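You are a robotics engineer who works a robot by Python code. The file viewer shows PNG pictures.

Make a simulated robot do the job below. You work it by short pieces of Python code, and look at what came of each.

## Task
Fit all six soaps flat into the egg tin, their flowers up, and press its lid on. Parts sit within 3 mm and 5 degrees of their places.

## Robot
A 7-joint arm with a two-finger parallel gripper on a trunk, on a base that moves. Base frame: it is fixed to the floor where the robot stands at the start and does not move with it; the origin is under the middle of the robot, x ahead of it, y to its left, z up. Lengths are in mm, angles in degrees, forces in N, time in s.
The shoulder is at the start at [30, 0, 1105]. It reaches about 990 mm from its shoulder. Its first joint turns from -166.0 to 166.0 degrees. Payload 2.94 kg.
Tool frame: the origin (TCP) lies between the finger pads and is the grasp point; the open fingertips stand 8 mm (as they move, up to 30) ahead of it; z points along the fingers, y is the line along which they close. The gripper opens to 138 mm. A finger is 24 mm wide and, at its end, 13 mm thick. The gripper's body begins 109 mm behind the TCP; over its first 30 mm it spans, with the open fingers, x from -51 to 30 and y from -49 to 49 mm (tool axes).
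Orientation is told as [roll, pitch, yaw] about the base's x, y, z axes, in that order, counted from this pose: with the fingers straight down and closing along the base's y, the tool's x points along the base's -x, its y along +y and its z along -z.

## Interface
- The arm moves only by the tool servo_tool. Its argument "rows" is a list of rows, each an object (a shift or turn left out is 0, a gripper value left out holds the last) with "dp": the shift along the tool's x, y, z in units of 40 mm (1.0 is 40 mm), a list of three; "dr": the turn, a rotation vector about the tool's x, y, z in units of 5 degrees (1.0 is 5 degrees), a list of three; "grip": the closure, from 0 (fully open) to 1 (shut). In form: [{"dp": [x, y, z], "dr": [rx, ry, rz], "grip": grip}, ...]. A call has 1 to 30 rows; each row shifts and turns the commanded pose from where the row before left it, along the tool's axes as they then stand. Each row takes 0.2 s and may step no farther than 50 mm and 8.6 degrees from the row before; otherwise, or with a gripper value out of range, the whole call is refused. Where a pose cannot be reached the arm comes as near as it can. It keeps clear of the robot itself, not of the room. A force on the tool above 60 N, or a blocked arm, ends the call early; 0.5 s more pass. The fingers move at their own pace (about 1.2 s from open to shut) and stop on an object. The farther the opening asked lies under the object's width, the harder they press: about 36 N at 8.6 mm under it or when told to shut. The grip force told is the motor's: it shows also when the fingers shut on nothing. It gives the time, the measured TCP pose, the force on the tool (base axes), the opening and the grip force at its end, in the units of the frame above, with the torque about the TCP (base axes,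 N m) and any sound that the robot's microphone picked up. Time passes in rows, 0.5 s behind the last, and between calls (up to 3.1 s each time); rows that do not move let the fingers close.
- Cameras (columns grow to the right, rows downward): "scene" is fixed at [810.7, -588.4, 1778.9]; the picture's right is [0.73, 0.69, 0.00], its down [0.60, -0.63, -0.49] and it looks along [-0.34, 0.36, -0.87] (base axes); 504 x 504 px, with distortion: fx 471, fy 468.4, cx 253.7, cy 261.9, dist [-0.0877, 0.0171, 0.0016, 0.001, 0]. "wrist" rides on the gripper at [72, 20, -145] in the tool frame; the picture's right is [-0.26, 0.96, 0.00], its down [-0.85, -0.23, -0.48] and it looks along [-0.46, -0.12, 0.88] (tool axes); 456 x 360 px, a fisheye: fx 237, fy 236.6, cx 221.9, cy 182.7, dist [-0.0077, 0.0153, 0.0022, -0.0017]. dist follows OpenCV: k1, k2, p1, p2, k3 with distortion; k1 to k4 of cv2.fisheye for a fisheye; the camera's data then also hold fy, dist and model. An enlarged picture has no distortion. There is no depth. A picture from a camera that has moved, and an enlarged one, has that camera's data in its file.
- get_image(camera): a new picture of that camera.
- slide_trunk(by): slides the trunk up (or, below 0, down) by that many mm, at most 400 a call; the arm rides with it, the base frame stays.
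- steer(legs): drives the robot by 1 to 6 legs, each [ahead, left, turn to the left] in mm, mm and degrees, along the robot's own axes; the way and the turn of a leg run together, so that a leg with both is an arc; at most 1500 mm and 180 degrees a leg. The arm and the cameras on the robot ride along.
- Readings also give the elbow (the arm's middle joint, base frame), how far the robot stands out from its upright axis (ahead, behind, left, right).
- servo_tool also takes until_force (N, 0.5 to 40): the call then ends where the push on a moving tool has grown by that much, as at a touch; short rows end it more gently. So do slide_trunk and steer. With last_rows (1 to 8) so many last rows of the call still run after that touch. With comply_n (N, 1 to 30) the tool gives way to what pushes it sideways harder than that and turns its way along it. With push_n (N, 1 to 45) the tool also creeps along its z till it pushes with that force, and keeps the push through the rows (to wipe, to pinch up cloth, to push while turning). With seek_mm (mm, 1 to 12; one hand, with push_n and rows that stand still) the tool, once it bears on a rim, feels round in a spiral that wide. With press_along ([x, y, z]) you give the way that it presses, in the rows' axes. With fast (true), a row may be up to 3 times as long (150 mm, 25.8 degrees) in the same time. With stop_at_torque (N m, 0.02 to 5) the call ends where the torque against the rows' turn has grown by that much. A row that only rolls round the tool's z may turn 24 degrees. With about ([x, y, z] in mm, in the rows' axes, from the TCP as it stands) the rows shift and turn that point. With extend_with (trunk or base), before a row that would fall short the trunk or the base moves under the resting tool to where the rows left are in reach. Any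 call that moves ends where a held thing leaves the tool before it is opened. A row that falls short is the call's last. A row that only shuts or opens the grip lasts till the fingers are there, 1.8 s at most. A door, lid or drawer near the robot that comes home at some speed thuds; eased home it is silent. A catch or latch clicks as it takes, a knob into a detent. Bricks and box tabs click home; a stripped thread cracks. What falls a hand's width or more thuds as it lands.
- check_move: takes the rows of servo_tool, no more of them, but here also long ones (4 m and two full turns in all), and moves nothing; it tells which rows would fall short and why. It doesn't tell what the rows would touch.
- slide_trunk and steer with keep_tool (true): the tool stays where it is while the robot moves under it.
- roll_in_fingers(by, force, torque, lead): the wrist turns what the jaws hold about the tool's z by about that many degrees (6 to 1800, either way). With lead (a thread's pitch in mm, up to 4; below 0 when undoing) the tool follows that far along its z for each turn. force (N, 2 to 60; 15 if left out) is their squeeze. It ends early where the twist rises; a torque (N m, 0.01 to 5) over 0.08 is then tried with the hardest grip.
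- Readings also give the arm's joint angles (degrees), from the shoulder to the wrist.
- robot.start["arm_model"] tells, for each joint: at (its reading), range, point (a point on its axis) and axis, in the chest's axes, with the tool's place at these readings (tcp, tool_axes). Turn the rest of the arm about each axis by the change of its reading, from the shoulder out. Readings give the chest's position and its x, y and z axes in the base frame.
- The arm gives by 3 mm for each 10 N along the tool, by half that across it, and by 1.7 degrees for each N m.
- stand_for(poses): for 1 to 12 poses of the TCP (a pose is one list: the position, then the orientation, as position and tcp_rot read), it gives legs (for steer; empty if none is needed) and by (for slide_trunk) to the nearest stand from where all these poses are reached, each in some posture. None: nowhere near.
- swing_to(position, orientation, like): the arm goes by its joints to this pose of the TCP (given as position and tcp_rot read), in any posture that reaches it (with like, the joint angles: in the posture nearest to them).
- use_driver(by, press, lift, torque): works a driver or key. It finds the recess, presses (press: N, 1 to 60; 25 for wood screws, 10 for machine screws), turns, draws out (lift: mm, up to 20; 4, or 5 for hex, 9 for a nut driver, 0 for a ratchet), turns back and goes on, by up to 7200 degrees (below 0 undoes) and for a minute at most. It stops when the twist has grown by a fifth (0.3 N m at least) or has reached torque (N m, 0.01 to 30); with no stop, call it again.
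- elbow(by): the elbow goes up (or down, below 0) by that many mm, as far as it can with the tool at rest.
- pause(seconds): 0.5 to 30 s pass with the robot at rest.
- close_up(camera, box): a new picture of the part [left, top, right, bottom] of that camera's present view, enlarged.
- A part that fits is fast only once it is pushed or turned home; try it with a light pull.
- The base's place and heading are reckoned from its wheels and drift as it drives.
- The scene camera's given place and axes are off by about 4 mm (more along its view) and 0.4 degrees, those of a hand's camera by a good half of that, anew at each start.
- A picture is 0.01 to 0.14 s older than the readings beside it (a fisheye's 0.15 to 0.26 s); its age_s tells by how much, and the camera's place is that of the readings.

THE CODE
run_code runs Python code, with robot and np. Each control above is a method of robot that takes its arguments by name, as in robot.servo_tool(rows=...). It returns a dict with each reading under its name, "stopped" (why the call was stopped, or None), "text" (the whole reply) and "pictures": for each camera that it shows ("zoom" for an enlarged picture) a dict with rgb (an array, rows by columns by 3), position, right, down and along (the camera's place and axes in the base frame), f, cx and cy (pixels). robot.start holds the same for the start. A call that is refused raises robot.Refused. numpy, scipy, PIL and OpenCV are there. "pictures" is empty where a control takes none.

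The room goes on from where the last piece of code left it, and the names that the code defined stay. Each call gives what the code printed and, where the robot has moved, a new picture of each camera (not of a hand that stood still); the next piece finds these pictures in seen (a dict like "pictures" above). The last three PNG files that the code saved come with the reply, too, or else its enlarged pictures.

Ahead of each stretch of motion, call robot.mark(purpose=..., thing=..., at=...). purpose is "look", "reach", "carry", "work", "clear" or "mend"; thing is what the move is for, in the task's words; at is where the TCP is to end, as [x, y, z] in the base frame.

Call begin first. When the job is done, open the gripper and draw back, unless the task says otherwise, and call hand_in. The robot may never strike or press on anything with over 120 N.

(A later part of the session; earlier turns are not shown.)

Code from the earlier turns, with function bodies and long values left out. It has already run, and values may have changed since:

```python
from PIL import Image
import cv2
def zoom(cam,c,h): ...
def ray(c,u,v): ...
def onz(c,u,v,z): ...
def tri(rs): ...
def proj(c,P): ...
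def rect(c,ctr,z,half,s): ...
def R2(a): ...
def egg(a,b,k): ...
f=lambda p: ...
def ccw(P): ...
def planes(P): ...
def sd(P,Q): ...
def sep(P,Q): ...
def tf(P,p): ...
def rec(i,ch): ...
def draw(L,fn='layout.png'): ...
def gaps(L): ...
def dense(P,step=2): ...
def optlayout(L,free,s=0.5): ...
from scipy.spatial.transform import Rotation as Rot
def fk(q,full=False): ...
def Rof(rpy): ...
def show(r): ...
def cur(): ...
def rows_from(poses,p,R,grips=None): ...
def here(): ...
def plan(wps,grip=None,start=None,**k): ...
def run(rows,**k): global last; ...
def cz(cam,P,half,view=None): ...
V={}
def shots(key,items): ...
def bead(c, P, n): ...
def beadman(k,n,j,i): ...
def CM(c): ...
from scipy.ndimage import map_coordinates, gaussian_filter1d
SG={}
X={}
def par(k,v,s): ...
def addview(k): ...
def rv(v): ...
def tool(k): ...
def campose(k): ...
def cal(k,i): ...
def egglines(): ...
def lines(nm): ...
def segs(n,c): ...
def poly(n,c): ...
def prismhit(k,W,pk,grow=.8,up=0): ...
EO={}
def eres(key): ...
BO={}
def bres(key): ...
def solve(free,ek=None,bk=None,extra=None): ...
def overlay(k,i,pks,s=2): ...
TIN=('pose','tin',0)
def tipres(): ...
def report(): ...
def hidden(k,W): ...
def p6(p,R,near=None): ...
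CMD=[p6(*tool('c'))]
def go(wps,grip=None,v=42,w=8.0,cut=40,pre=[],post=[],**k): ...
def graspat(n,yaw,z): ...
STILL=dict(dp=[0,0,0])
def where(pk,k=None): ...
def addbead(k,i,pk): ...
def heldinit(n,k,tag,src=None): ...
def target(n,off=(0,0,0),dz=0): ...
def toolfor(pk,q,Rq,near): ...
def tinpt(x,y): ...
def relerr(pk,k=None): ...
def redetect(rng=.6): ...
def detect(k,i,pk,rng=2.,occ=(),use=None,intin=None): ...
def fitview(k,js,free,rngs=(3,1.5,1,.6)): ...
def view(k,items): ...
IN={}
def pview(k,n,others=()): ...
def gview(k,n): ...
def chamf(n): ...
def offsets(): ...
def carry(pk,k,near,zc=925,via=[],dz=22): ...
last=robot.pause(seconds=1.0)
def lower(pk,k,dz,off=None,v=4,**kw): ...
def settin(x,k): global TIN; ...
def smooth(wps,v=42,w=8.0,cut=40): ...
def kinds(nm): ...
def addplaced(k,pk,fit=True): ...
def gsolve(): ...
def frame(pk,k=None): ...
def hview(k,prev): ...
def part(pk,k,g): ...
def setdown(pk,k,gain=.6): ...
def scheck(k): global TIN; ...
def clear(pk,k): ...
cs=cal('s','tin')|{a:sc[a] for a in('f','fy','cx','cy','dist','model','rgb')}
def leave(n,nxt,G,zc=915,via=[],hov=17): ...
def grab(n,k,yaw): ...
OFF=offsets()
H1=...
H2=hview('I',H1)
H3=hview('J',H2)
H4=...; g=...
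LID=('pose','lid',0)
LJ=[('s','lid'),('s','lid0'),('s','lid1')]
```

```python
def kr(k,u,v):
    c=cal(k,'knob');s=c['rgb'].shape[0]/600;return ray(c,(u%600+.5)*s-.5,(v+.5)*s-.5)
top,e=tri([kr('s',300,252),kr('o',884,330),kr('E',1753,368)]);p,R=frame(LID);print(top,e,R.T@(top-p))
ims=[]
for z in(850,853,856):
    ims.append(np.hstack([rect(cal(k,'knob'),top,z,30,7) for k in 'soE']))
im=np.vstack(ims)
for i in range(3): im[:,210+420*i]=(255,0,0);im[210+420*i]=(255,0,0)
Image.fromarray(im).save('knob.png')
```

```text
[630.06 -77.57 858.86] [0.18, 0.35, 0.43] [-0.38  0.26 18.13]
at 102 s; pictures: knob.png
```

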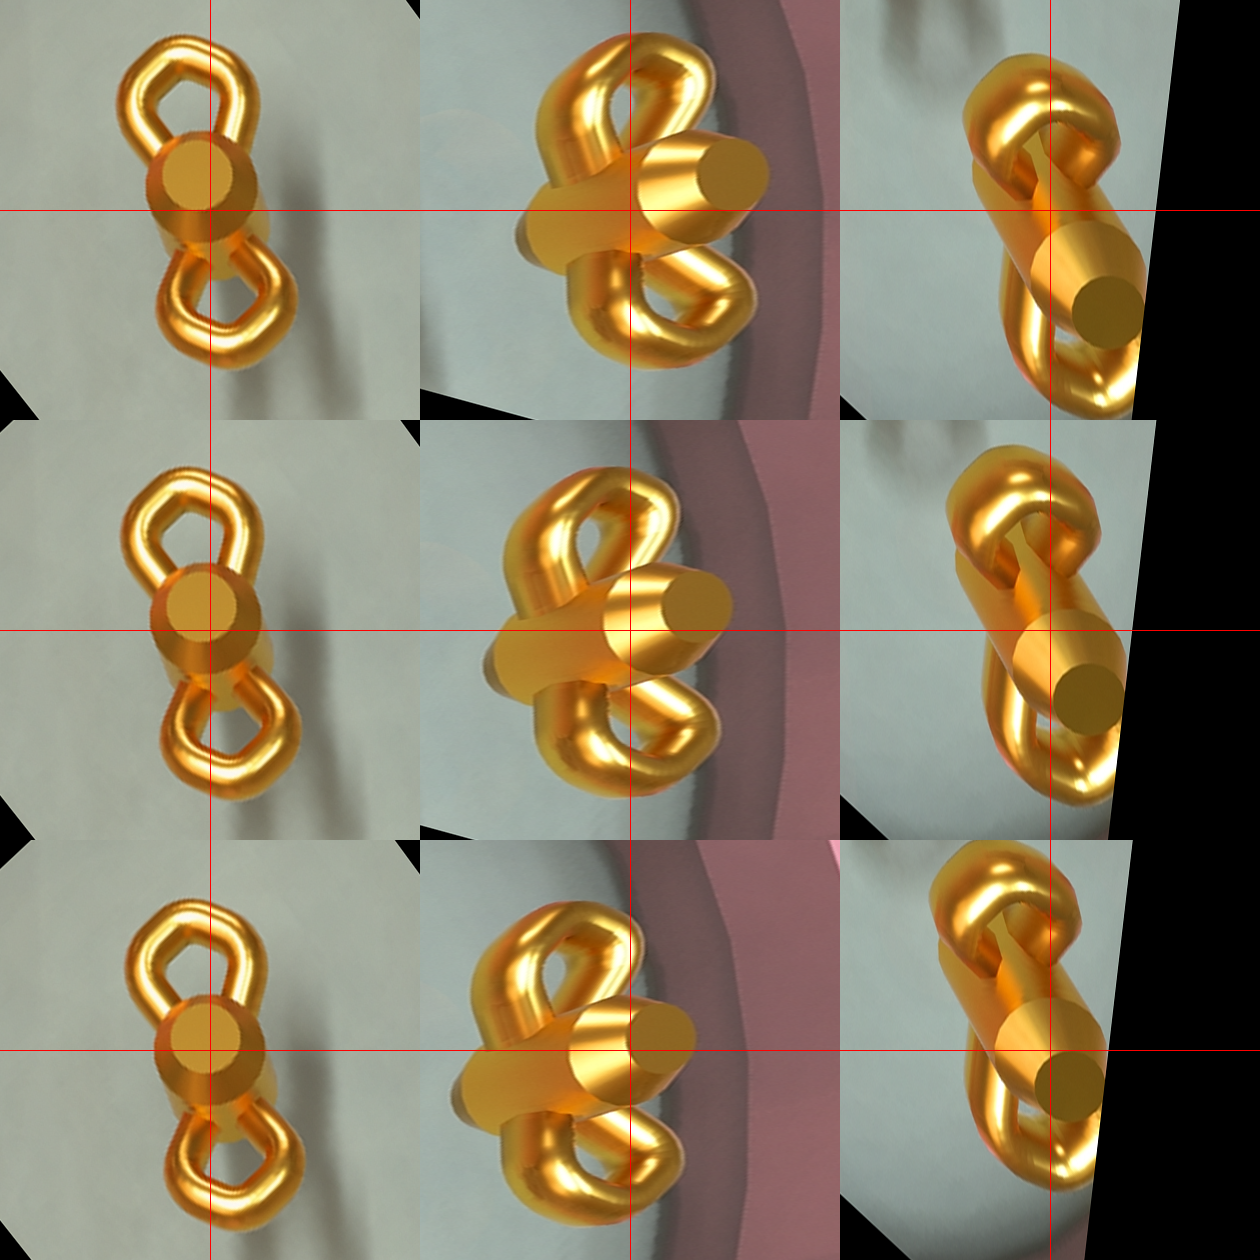

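```python
KN=np.array([-.38,.1,0])
def lidgrasp(z):
    p,R=frame(LID);q=p+R@KN;return [float(q[0]),float(q[1]),float(p[2]+z),float(X[LID][2])]
G=lidgrasp(31);print(G)
ck=robot.check_move(rows=plan([[510,-631,925,-34],[540,-300,945,-60],[G[0],G[1],930,G[3]],G],start=CMD[0])[0])['text'];print(ck)
if ck.startswith('every'):
    setdown(H4,'K',0)
    if abs(last['force'][2])<6:
        leave('orange','lid',G,zc=930,via=[[540,-300,945,-60]],hov=28)
        def lidpt(x,y,pk=LID,k=None): p,R=frame(pk,k);return p+R@[x,y,0]
        view('L',dict(lid=(lidpt(0,0),110),lidB=(lidpt(-45,0),72),knob=(lidpt(0,0)+[0,0,12],35)))
        fitview('L',[('lid',LID),('lidB',LID)],[('cam','L')],rngs=(4,2,1,1));print(p6(*tool('L')))
        scheck('s6')
        Image.fromarray(np.hstack([overlay('L','lid',[LID]),overlay('L','knob',[])])).save('shots.png')
```

```text
[629.9015408547813, -77.59458946346975, 871.736736222542, -78.96561468829854]
every row is in reach
{'stopped': None, 'time': 103.3, 'position': [509.0, -630.4, 873.4], 'tcp_rot': [0.1, 0.1, -31.4], 'force': [-0.1, 0.2, -0.1], 'wrist_torque': [0.01, -0.02, 0.01], 'finger_gap': 19.7, 'finger_force': 17.1, 'joint angles': [28.7, 48.4, -25.4, 81.7, 23.1, 55.2, -28.7], 'chest position': [67.3, -223.0, 1106.1], 'robot x, y, heading': [65.0, -218.2, -0.3]}
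['mean force: [0.47, -0.01, -0.09]', "joints allow a turn about the tool's z of: [220.0, -190.0]"]
{'stopped': None, 'time': 103.9, 'position': [509.0, -630.4, 873.3], 'tcp_rot': [0.1, 0.0, -31.7], 'force': [-0.9, -0.6, -0.4], 'wrist_torque': [-0.01, 0.03, -0.03], 'finger_gap': 24.7, 'finger_force': 0.1, 'joint angles': [28.7, 48.4, -25.5, 81.7, 23.1, 55.2, -28.4], 'chest position': [67.2, -223.0, 1106.1], 'robot x, y, heading': [65.0, -218.2, -0.3]}
['mean force: [-0.01, -0.24, 0.24]', "joints allow a turn about the tool's z of: [220.0, -190.0]"]
20 rows
{'stopped': None, 'time': 108.4, 'position': [629.6, -77.8, 900.3], 'tcp_rot': [-0.2, 0.2, -79.0], 'force': [0.2, 0.6, 0.4], 'wrist_torque': [0.0, 0.01, 0.02], 'finger_gap': 33.7, 'finger_force': 0.0, 'joint angles': [-36.9, 43.7, -32.1, 88.5, 26.6, 55.7, 75.5], 'chest position': [67.2, -223.0, 1106.6], 'robot x, y, heading': [65.0, -218.2, -0.3]}
['mean force: [0.01, 0.06, -0.06]', "joints allow a turn about the tool's z of: [120.0, -300.0]"]
('cam', 'L') [-0.48  0.21 -0.17 -0.09 -0.04  0.06] [0.16 0.11 0.05 0.07 0.1  0.07]
{('lid', 'lid'): (160, 0.05), ('lidB', 'lid'): (138, 0.05)}
[629.03 -78.16 900.82  -0.14   0.02 -78.93]
('pose', 'green', 'is6') [ 448.82 -564.63  -85.47] [0.05 0.04 0.11]
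('pose', 'pink', 'is6') [ 467.46 -515.65  -84.86] [0.05 0.03 0.12]
('pose', 'yellow', 'is6') [ 520.3  -527.72  -85.28] [0.03 0.03 0.09]
('pose', 'purple', 'is6') [ 511.66 -575.45  -85.23] [0.04 0.06 0.2 ]
('pose', 'white', 'is6') [ 464.25 -617.56  -85.58] [0.04 0.03 0.1 ]
('pose', 'orange', 'is6') [ 508.93 -630.86  -85.74] [0.04 0.09 0.13]
{('green', 'green'): (60, 0.04), ('pink', 'pink'): (44, 0.03), ('yellow', 'yellow'): (54, 0.02), ('purple', 'purple'): (28, 0.02), ('white', 'white'): (45, 0.01), ('orange', 'orange'): (29, 0.01)}
('pose', 'tin', 'ts6') [ 488.72 -575.48  -85.81] [0.03 0.03 0.06]
{('green', 'green'): (60, 0.04), ('pink', 'pink'): (44, 0.03), ('yellow', 'yellow'): (54, 0.02), ('purple', 'purple'): (28, 0.02), ('white', 'white'): (45, 0.01), ('orange', 'orange'): (29, 0.01), ('tin0', 'tin'): (73, 0.05), ('tin1', 'tin'): (67, 0.1)}
tin moved [-0.02 -0.   -0.01]
PLACE green [ 0.44 -0.81  0.34]
PLACE pink [-0.48 -0.22  0.95]
PLACE yellow [-0.12  0.13  0.53]
PLACE purple [-0.34 -0.51  0.58]
PLACE white [ 0.46 -0.22  0.23]
PLACE orange [ 0.2  -0.93  0.07]
at 108 s; pictures: scene, wrist, sc.png, shots.png
```

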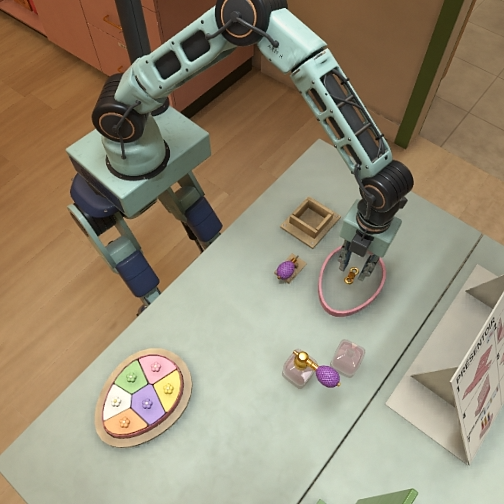

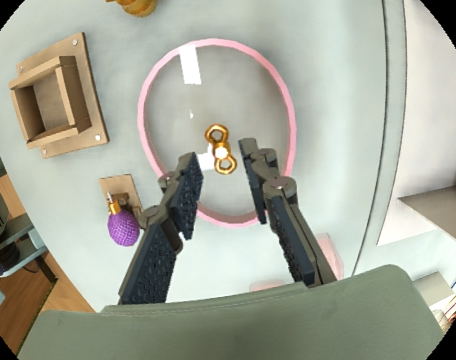

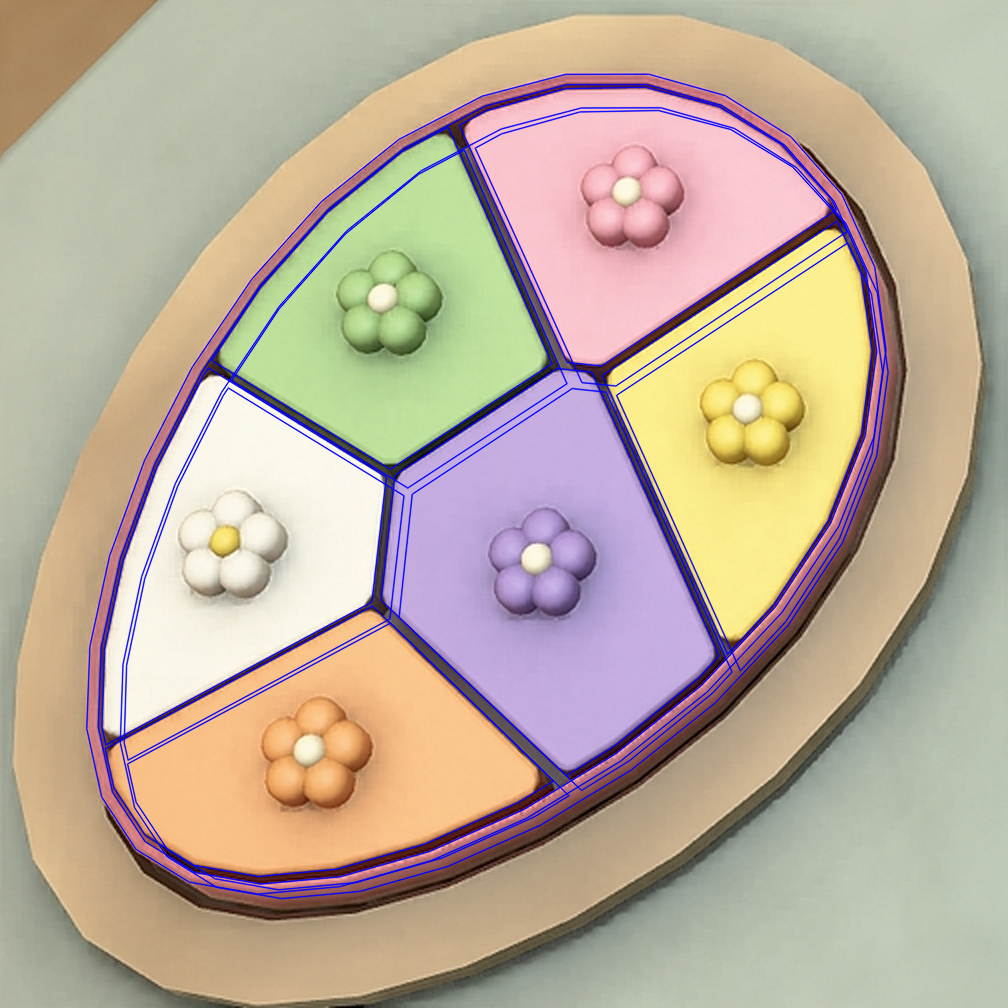

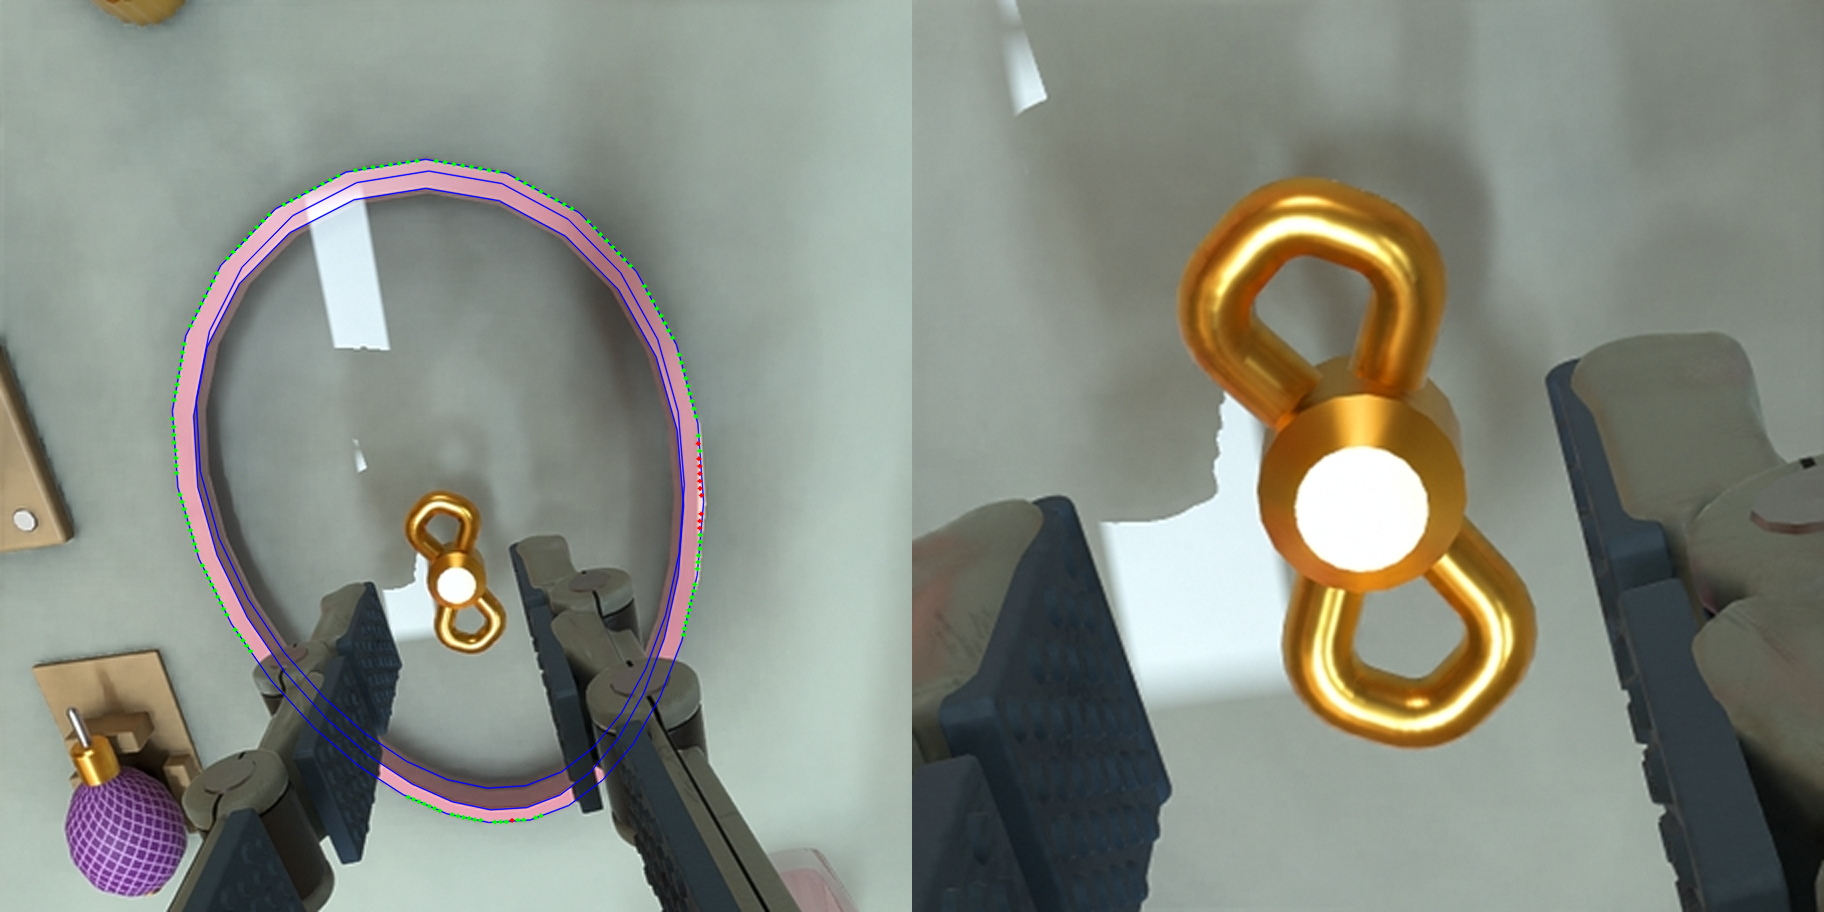

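```python
LJ+=[('L','lid'),('L','lidB'),('o','lid'),('E','lid')]
for rng in(1.5,1,.6):
    for k,i in LJ: detect(k,i,LID,rng=rng)
    s=solve([LID,'li','lo','lh',('cam','L'),('cam','o'),('cam','E')],ek=[e for e in EO if e[2]==LID or e[0] in 'oE'],bk=[])
print(X[LID],X['li'],X['lo'],X['lh'],p6(*tool('L')),{e[:2]:round(float(np.median(np.abs(eres(e)))),2) for e in EO if e[2]==LID})
# brightness down the far inner wall: where the ledge is
c=cal('o','lid');p,R=frame(LID);n_,c_=egglines();sg_=segs(n_,c_+X['li'][0]);zz=np.arange(0,-20,-.5)
for e in(8,9,10):
    m=(sg_[e][0]+sg_[e][1])/2;uv=proj(c,np.c_[np.tile(m,(len(zz),1)),zz]@R.T+p)
    v=map_coordinates(c['rgb'][...,0].astype(float),[uv[:,1],uv[:,0]],order=1);d=np.diff(v);print('ledge',zz[6+d[6:32].argmin()]-.25)
CMD[0]=p6(*tool('L'));G=lidgrasp(30.8);robot.mark(purpose='reach',thing='lid',at=G[:3])
r=go([[G[0],G[1],G[2]+16,G[3]],G],v=7,cut=4,until_force=3)
if last['position'][2]<875:
    run([dict(grip=1.0),STILL])
def lview(k,prev,tin=False):
    P=np.array(last['position'])-[0,0,31];R=Rof(last['tcp_rot'])
    view(k,dict(lid=(P,112),lidB=(P+R@[45,0,0],75),knob=(P+[0,0,10],35)))
    pk=heldinit('lid',k,'h'+k,prev);SG[pk][:]=[1.5,1.5,1,1.5,1.5,3]
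    fitview(k,[('lid',pk),('lidB',pk)],[pk],rngs=(2,1,1,.6) if not tin else (1,.6));return pk
HL=lview('M',LID)
Image.fromarray(np.hstack([overlay('M','lid',[HL]),overlay('M','knob',[])])).save('shots.png')
```

```text
[629.83 -77.85 -79.   840.54] [0.64] [6.] [19.94] [628.97 -77.92 900.65  -0.16  -0.02 -78.97] {('s', 'lid'): 0.04, ('s', 'lid0'): 0.05, ('s', 'lid1'): 0.06, ('L', 'lid'): 0.04, ('L', 'lidB'): 0.02, ('o', 'lid'): 0.02, ('E', 'lid'): 0.02}
ledge -10.75
ledge -10.25
ledge -10.25
7 rows to [629.85 -77.45 871.34   0.     0.   -79.  ]
{'stopped': None, 'time': 110.2, 'position': [630.4, -77.4, 871.5], 'tcp_rot': [-0.2, 0.2, -79.0], 'force': [0.8, 1.2, 0.9], 'wrist_torque': [0.02, -0.01, 0.03], 'finger_gap': 33.7, 'finger_force': 0.0, 'joint angles': [-35.9, 46.3, -30.7, 89.0, 27.9, 52.7, 74.5], 'chest position': [67.1, -223.0, 1106.6], 'robot x, y, heading': [65.0, -218.2, -0.3]}
["joints allow a turn about the tool's z of: [120.0, -300.0]"]
{'stopped': None, 'time': 111.2, 'position': [630.3, -77.6, 871.3], 'tcp_rot': [0.0, -0.1, -78.9], 'force': [-0.5, 0.2, 0.0], 'wrist_torque': [0.0, -0.04, -0.01], 'finger_gap': 18.1, 'finger_force': 35.4, 'joint angles': [-36.2, 46.2, -30.8, 89.3, 27.8, 52.3, 74.7], 'chest position': [67.3, -223.0, 1106.6], 'robot x, y, heading': [65.0, -218.2, -0.3]}
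['mean force: [0.1, -0.05, 0.22]', "joints allow a turn about the tool's z of: [120.0, -300.0]"]
('pose', 'lid', 'hM') [-0.33  0.38 30.97 -0.05  0.26  0.  ] [0.03 0.06 0.05 0.13 0.06 0.07]
{('lid', 'lid'): (288, 0.03), ('lidB', 'lid'): (272, 0.03)}
at 111 s; pictures: scene, wrist, shots.png
```

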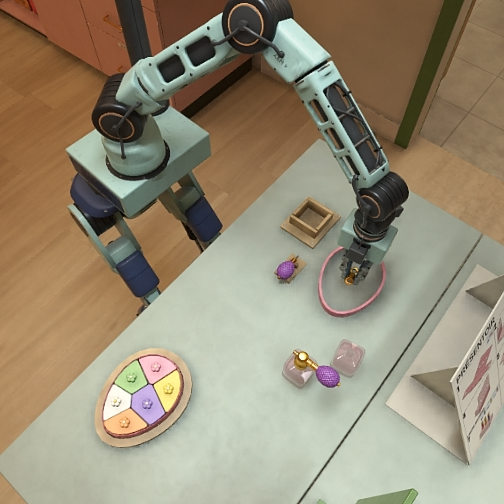

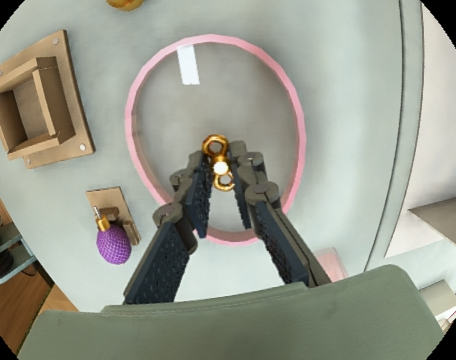

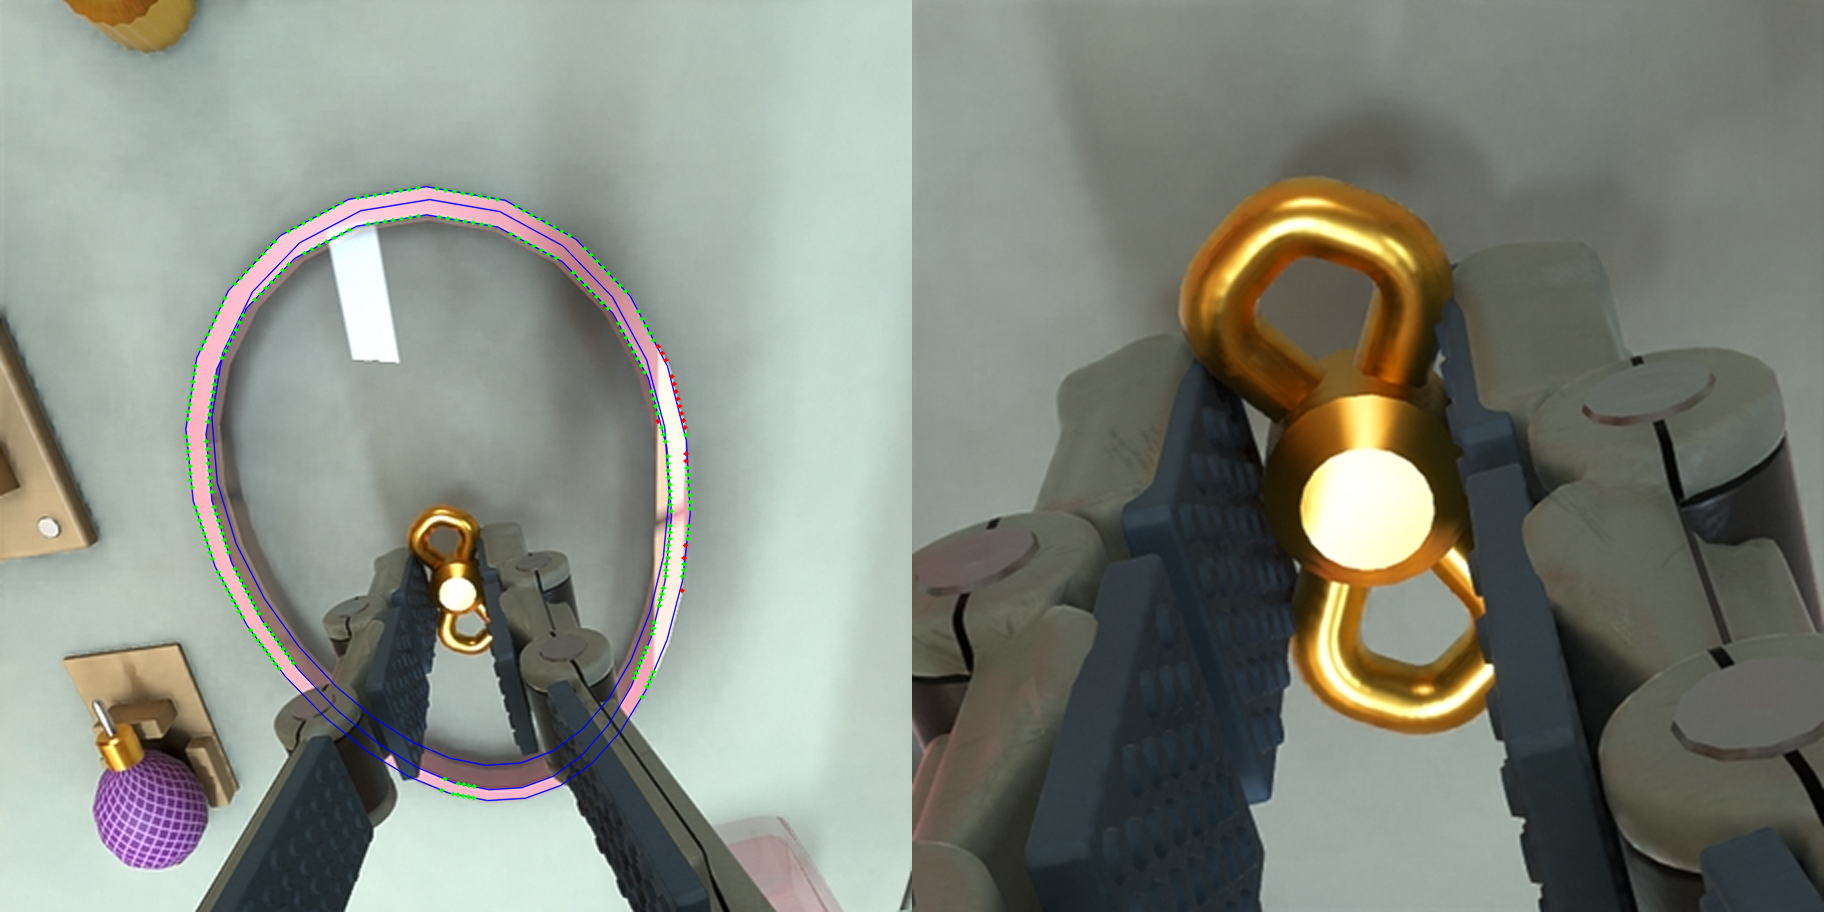

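```python
b=tri([ray(cs,286,269),ray(cal('M','full'),113,243)]);print('bulb',b)
def lidtarget(pk,dz,off=(0,0,0)):
    p,R=frame(TIN);return toolfor(pk,p+R@[off[0],off[1],dz],R@rv([0,0,off[2]]),-86)
def liderr(pk,k):
    p,R=frame(TIN);q,Rq=frame(pk,k);return np.r_[R.T@(q-p),Rot.from_matrix(R.T@Rq).as_euler('xyz',degrees=True)]
def ltview(k,prev):
    pk=lview(k,prev,True);addplaced(k,pk,fit=False)
    solve([('cam',k)],ek=[],bk=[e for e in BO if e[0]==k]);print({e[1]:bres(e) for e in BO if e[0]==k});print('by beads',liderr(pk,k))
    fitview(k,[(n,q,dict(intin=TIN,occ=[o for o in IN.values() if o!=q],use=[0])) for n,q in IN.items() if (k,n,q) in BO and n!='pink'],[('cam',k)],rngs=(.6,))
    print('LID',liderr(pk,k),p6(*tool(k)))
    Image.fromarray(np.hstack([overlay(k,'lid',[TIN]),overlay(k,'lidB',[pk])])).save('shots.png');return pk
assert b[0][2]<875
c=CMD[0]=p6(*tool('M'));hv=lidtarget(HL,29);print(hv)
robot.mark(purpose='carry',thing='lid',at=[float(hv[0]),float(hv[1]),float(hv[2]-12)])
go([[c[0],c[1],958,c[5]],[535,-260,965,-82],np.r_[hv[:2],945,hv[3:]],hv],cut=25,v=38,post=[STILL]*3)
HL1=ltview('N',HL)
```

```text
bulb (array([ 509.78, -161.1 ,  842.72]), [0.87, 0.87])
[ 488.28 -575.03  905.54    0.05   -0.26  -85.81]
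21 rows to [ 488.28 -575.03  905.54    0.05   -0.26  -85.81]
{'stopped': None, 'time': 116.1, 'position': [485.1, -575.0, 904.8], 'tcp_rot': [0.3, -0.3, -85.8], 'force': [0.2, -0.1, -1.4], 'wrist_torque': [0.0, -0.01, 0.0], 'finger_gap': 18.1, 'finger_force': 35.9, 'joint angles': [15.0, 41.2, -38.3, 95.7, 30.6, 53.7, 20.8], 'chest position': [67.3, -223.0, 1107.0], 'robot x, y, heading': [65.0, -218.2, -0.3]}
['mean force: [-0.11, -0.01, -0.35]', "joints allow a turn about the tool's z of: [170.0, -260.0]"]
('pose', 'lid', 'hN') [-0.33  0.31 31.    0.02  0.28 -0.  ] [0.03 0.06 0.04 0.12 0.06 0.06]
{('lid', 'lid'): (304, 0.05), ('lidB', 'lid'): (281, 0.04)}
{'green': array([-0.01,  0.03]), 'pink': array([ 0.02, -0.02]), 'yellow': array([ 0.02, -0.03])}
by beads [-0.32 -2.12 29.11  0.32  0.04 -0.01]
('cam', 'N') [ 0.9   0.32  0.06  0.07 -0.12  0.02] [0.13 0.14 0.17 0.13 0.12 0.05]
{('lid', 'lid'): (304, 0.05), ('lidB', 'lid'): (281, 0.04), ('green', 'green'): (19, 0.73), ('yellow', 'yellow'): (85, 0.05)}
LID [-0.28 -2.3  28.82  0.43  0.1   0.02] [ 485.84 -574.97  905.38    0.4    -0.19  -85.79]
at 116 s; pictures: scene, wrist, shots.png
```

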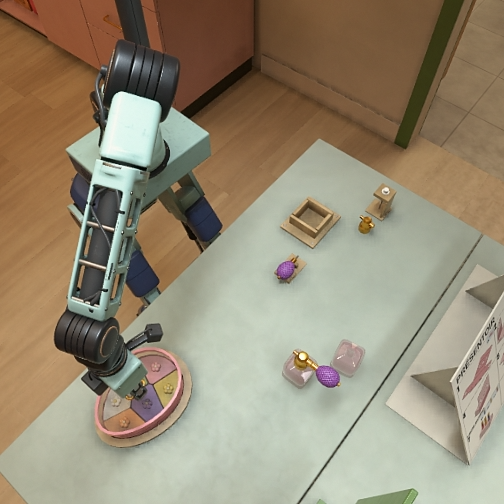

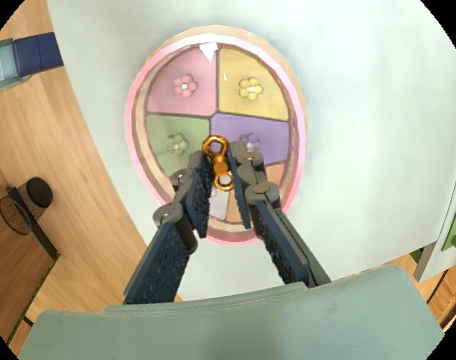

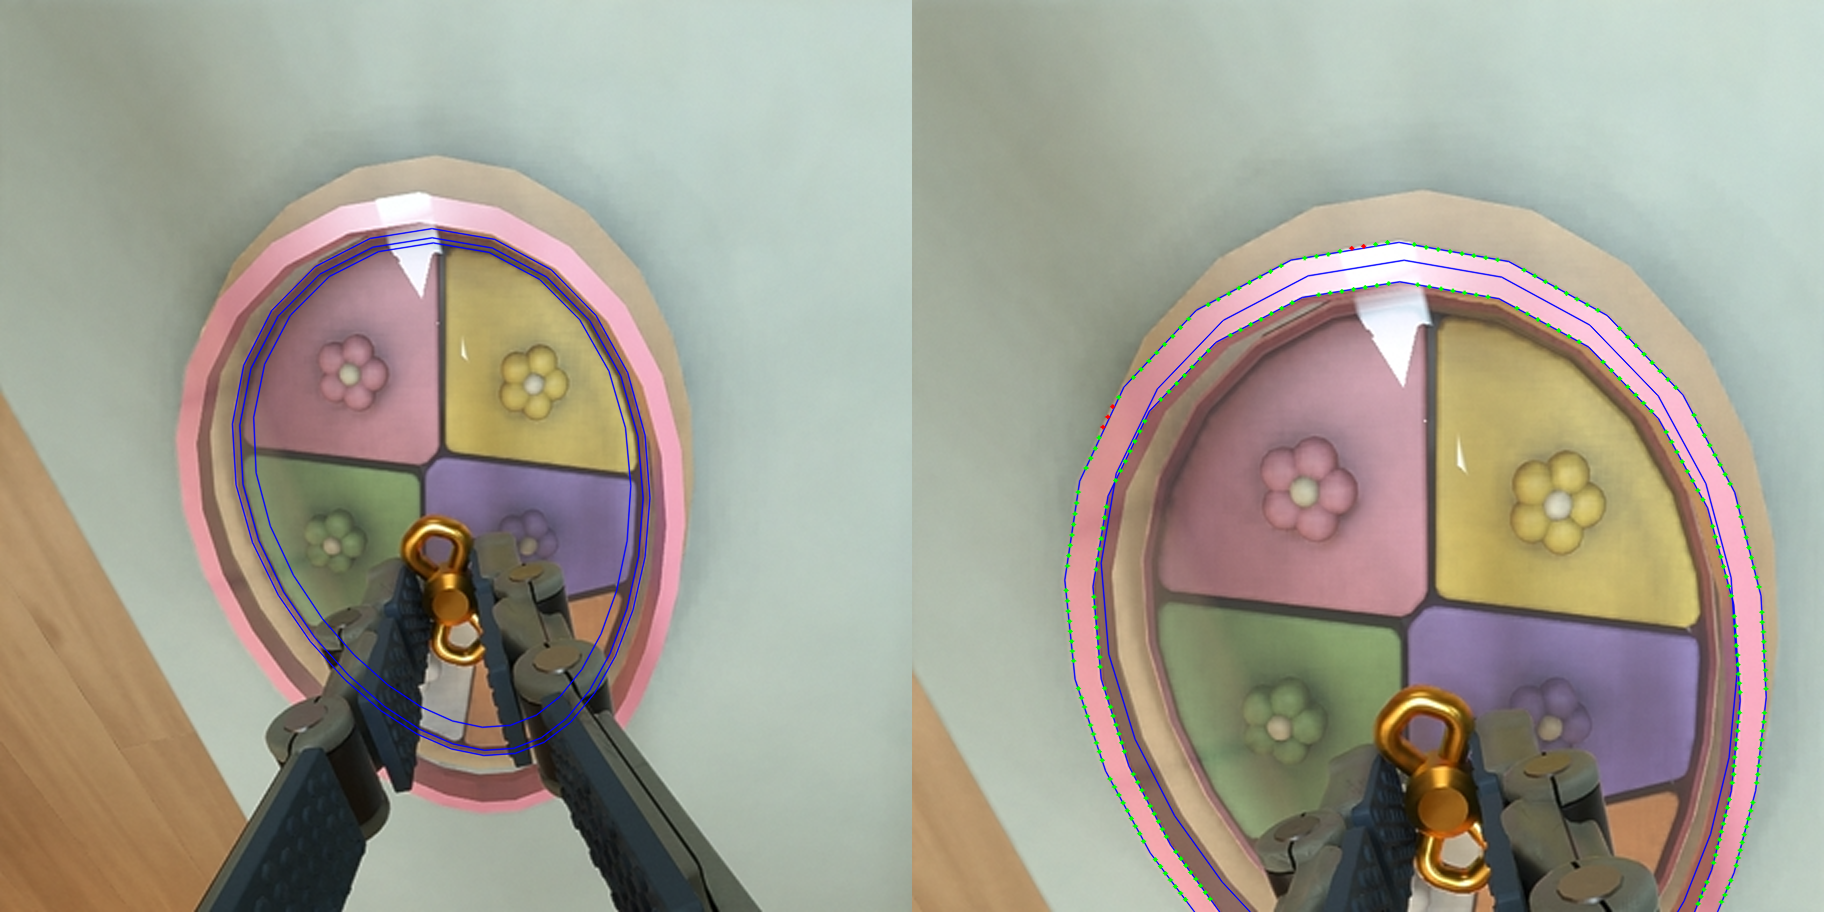

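```python
def ltview(k,prev):
    pk=lview(k,prev,True);addplaced(k,pk,fit=False)
    solve([('cam',k)],ek=[],bk=[e for e in BO if e[0]==k]);print({e[1]:bres(e) for e in BO if e[0]==k})
    print('LID',liderr(pk,k),p6(*tool(k)))
    Image.fromarray(np.hstack([overlay(k,'lid',[TIN]),overlay(k,'lidB',[pk])])).save('shots.png');return pk
solve([('cam','N')],ek=[],bk=[e for e in BO if e[0]=='N'])
def lidmove(pk,k,dz,gain,v=3,**kw):
    c=CMD[0]=p6(*tool(k));e=liderr(pk,k);t=lidtarget(pk,dz,(1-gain)*e[[0,1,5]]);m=t.copy();m[2]=c[2]-min(3,(c[2]-t[2])*.5)
    return go([m,t],v=v,cut=1,post=[STILL]*2,**kw)
lidmove(HL1,'N',21.4,.8,until_force=3)
HL2=ltview('O',HL1)
```

```text
5 rows to [ 487.95 -574.99  897.97   -0.02   -0.28  -85.81]
{'stopped': None, 'time': 117.7, 'position': [488.7, -575.2, 896.0], 'tcp_rot': [-0.5, 0.0, -85.9], 'force': [0.9, -0.3, 0.4], 'wrist_torque': [-0.02, 0.0, 0.02], 'finger_gap': 18.1, 'finger_force': 35.7, 'joint angles': [15.0, 42.7, -38.0, 94.8, 30.7, 53.6, 21.3], 'chest position': [67.2, -223.0, 1107.0], 'robot x, y, heading': [65.0, -218.2, -0.3]}
['mean force: [-0.24, -0.04, -0.48]', "joints allow a turn about the tool's z of: [170.0, -260.0]"]
('pose', 'lid', 'hO') [-0.34  0.34 30.99  0.01  0.3  -0.  ] [0.03 0.06 0.04 0.12 0.06 0.06]
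{('lid', 'lid'): (304, 0.04), ('lidB', 'lid'): (276, 0.03)}
{'green': array([ 0.11, -0.01]), 'pink': array([-0.03, -0.06]), 'yellow': array([-0.03,  0.03])}
LID [ 0.33  0.49 19.63 -0.37  0.23 -0.01] [ 489.07 -575.4   896.19   -0.38   -0.07  -85.82]
at 118 s; pictures: scene, wrist, shots.png
```

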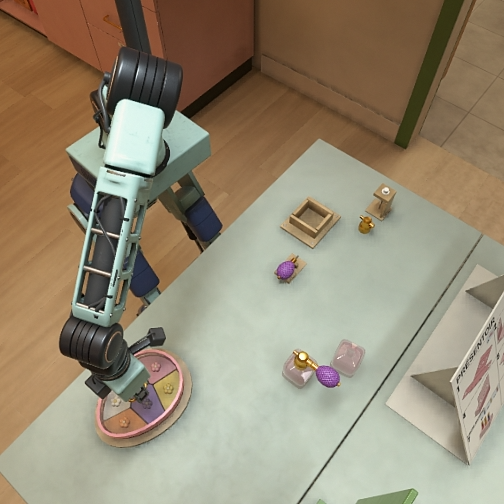

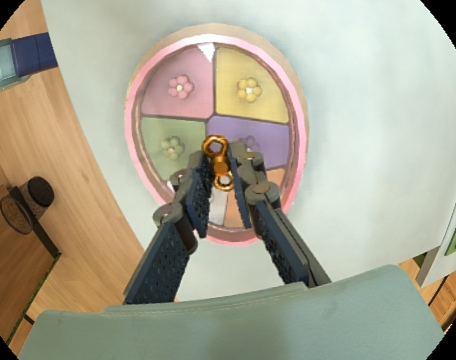

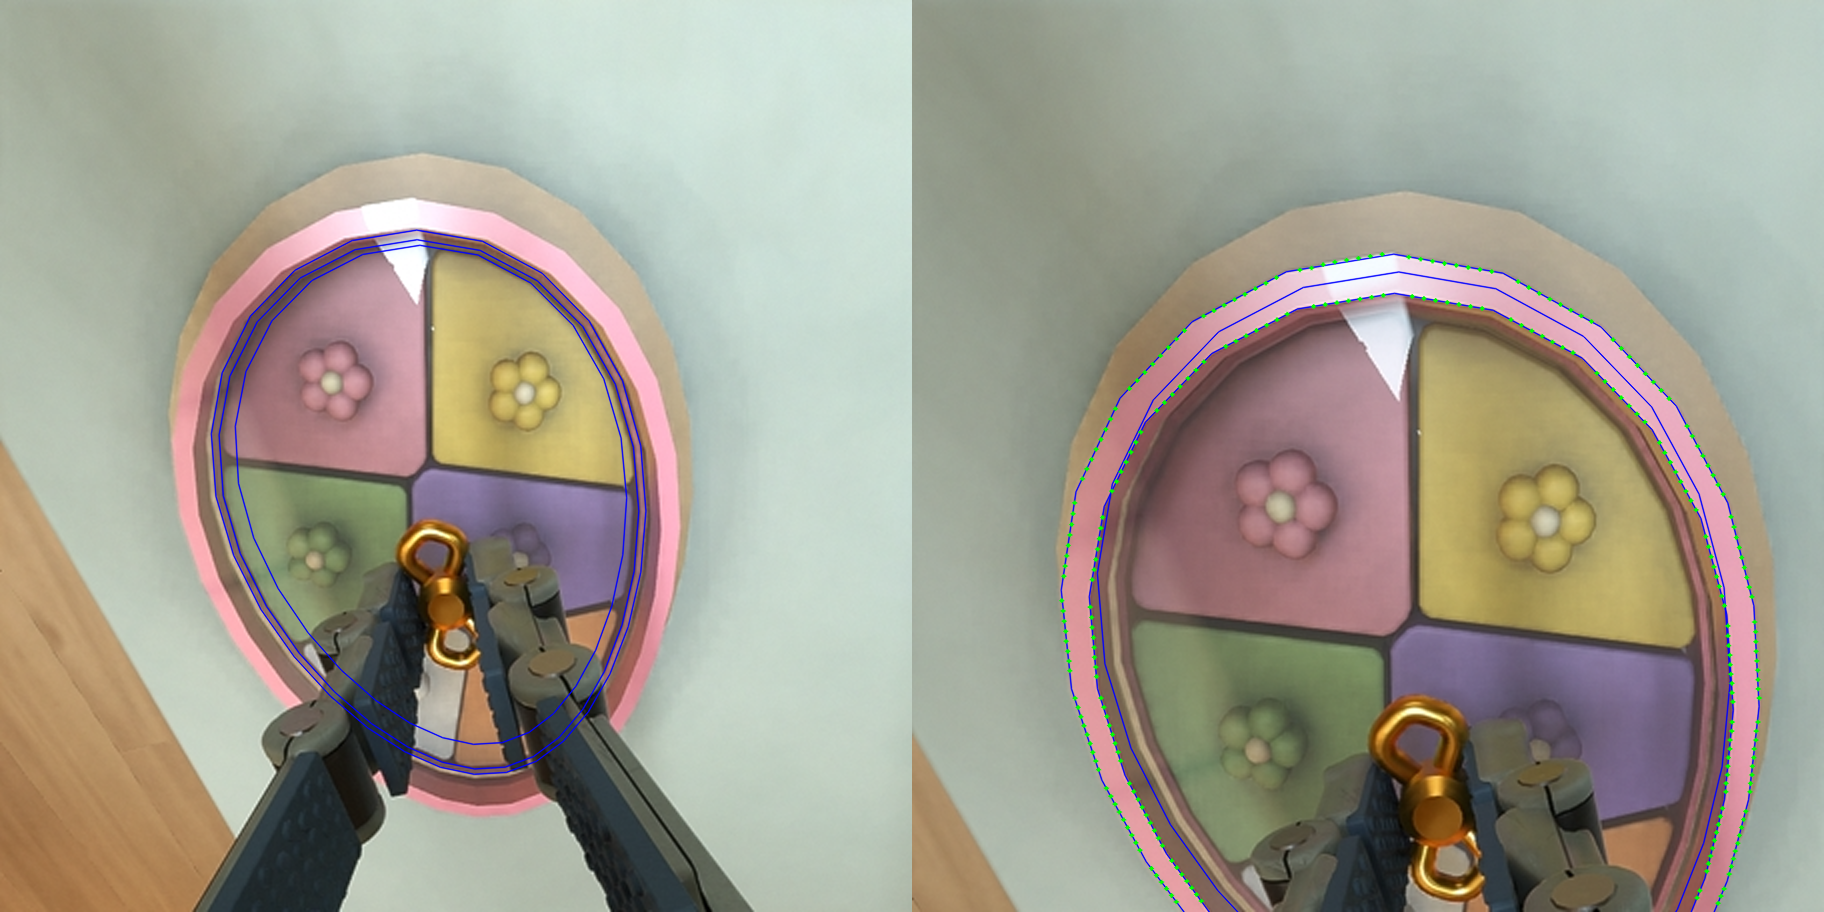

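```python
c=CMD[0]=p6(*tool('O'));t=lidtarget(HL2,9.5,.5*liderr(HL2,'O')[[0,1,5]]);t[3:5]=(t[3:5]+c[3:5])/2;t[:2]=(t[:2]*.7+c[:2]*.3);m=t.copy();m[2]=c[2]-2
robot.mark(purpose='work',thing='lid',at=[float(v) for v in t[:3]])
r=go([m,t],v=1.5,cut=1,post=[STILL]*2,until_force=6);print(r['text'])
HL3=ltview('P',HL2)
```

```text
9 rows to [ 488.74 -575.22  886.06   -0.2    -0.18  -85.81]
{'stopped': None, 'time': 120.1, 'position': [488.1, -575.1, 888.4], 'tcp_rot': [0.1, -0.1, -85.7], 'force': [-1.2, 0.8, 4.3], 'wrist_torque': [0.13, 0.0, 0.01], 'finger_gap': 18.1, 'finger_force': 35.5, 'joint angles': [15.6, 43.1, -37.3, 95.2, 31.4, 52.5, 20.7], 'chest position': [67.0, -222.8, 1107.0], 'robot x, y, heading': [65.0, -218.2, -0.3]}
['mean force: [-0.67, -0.15, 4.62]', "joints allow a turn about the tool's z of: [170.0, -260.0]"]
time: 120.1
position: [488.1, -575.1, 888.4]
tcp_rot: [0.1, -0.1, -85.7]
force: [-1.2, 0.8, 4.3]
mean force: [-0.67, -0.15, 4.62]
wrist_torque: [0.13, 0.0, 0.01]
finger_gap: 18.1
finger_force: 35.5
joint angles: [15.6, 43.1, -37.3, 95.2, 31.4, 52.5, 20.7]
elbow: [348.2, -312.6, 1349.6]
joints allow a turn about the tool's z of: [170.0, -260.0]
trunk travel left (down, up): [-326.0, 128.0]
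robot x, y, heading: [65.0, -218.2, -0.3]
stands out: [471.0, 283.0, 283.0, 404.0]
chest position: [67.0, -222.8, 1107.0]
chest axes: [[1.0, -0.0016, 0.0003], [0.0016, 1.0, -0.0002], [-0.0003, 0.0002, 1.0]]
('pose', 'lid', 'hP') [-0.34  0.4  31.   -0.05  0.26  0.07] [0.03 0.06 0.04 0.12 0.06 0.06]
{('lid', 'lid'): (304, 0.04), ('lidB', 'lid'): (279, 0.02)}
{'green': array([-0.03, -0.01]), 'pink': array([0.04, 0.02]), 'yellow': array([-0.01, -0.01])}
LID [ 0.35  0.54 12.68  0.04  0.14  0.04] [ 488.81 -575.42  889.25    0.09   -0.12  -85.84]
at 120 s; pictures: scene, wrist, shots.png
```

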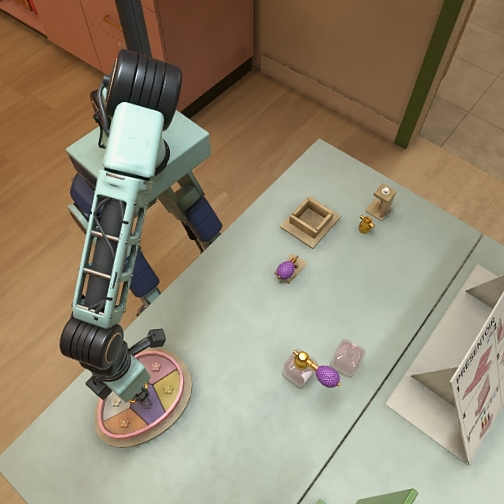

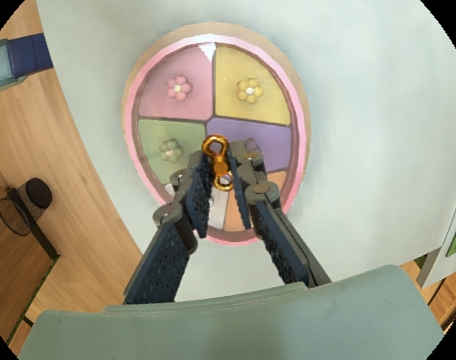

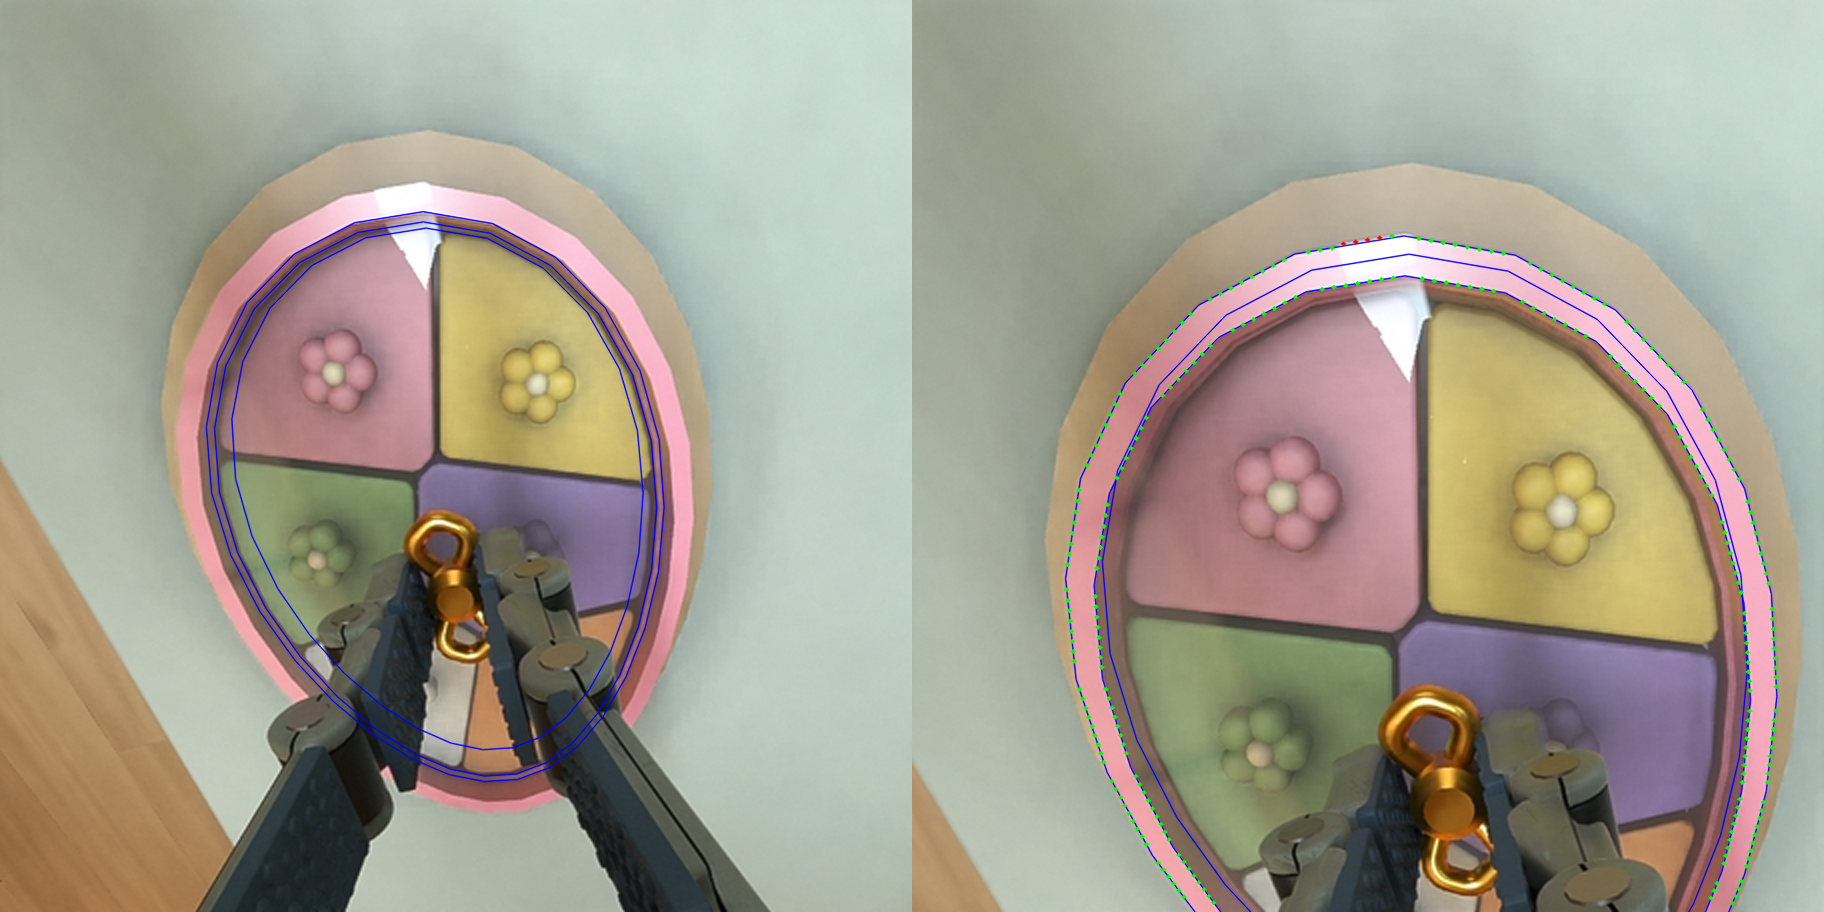

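```python
robot.mark(purpose='work',thing='lid',at=[488.5,-575.2,887.0])
r=run([STILL]*8,push_n=30);print(r['text'])
HL4=ltview('R',HL3)
```

```text
{'stopped': None, 'time': 121.9, 'position': [488.1, -574.8, 888.0], 'tcp_rot': [0.3, -0.3, -85.8], 'force': [-0.7, 3.3, 30.0], 'wrist_torque': [0.22, 0.12, 0.0], 'finger_gap': 18.1, 'finger_force': 36.3, 'joint angles': [15.9, 43.4, -37.0, 95.1, 31.7, 52.2, 20.5], 'chest position': [65.1, -220.6, 1106.3], 'robot x, y, heading': [65.0, -218.2, -0.3]}
['mean force: [-1.67, 2.77, 24.85]', "joints allow a turn about the tool's z of: [170.0, -260.0]", 'heard: snap']
time: 121.9
position: [488.1, -574.8, 888.0]
tcp_rot: [0.3, -0.3, -85.8]
force: [-0.7, 3.3, 30.0]
mean force: [-1.67, 2.77, 24.85]
wrist_torque: [0.22, 0.12, 0.0]
finger_gap: 18.1
finger_force: 36.3
joint angles: [15.9, 43.4, -37.0, 95.1, 31.7, 52.2, 20.5]
elbow: [346.9, -313.7, 1347.3]
joints allow a turn about the tool's z of: [170.0, -260.0]
trunk travel left (down, up): [-326.0, 128.0]
robot x, y, heading: [65.0, -218.2, -0.3]
stands out: [470.0, 283.0, 283.0, 404.0]
chest position: [65.1, -220.6, 1106.3]
chest axes: [[1.0, -0.0016, 0.0022], [0.0016, 1.0, -0.002], [-0.0022, 0.002, 1.0]]
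heard: snap
('pose', 'lid', 'hR') [-0.32  0.28 30.91 -0.19  0.39  0.02] [0.03 0.06 0.04 0.12 0.06 0.06]
{('lid', 'lid'): (304, 0.04), ('lidB', 'lid'): (277, 0.03)}
{'green': array([-0.04,  0.02]), 'pink': array([ 0.04, -0.03]), 'yellow': array([ 0.  , -0.01])}
LID [ 0.12  0.12 11.56  0.11  0.1  -0.12] [ 488.36 -575.16  888.04    0.3    -0.28  -85.95]
at 122 s; pictures: scene, wrist, shots.png
```

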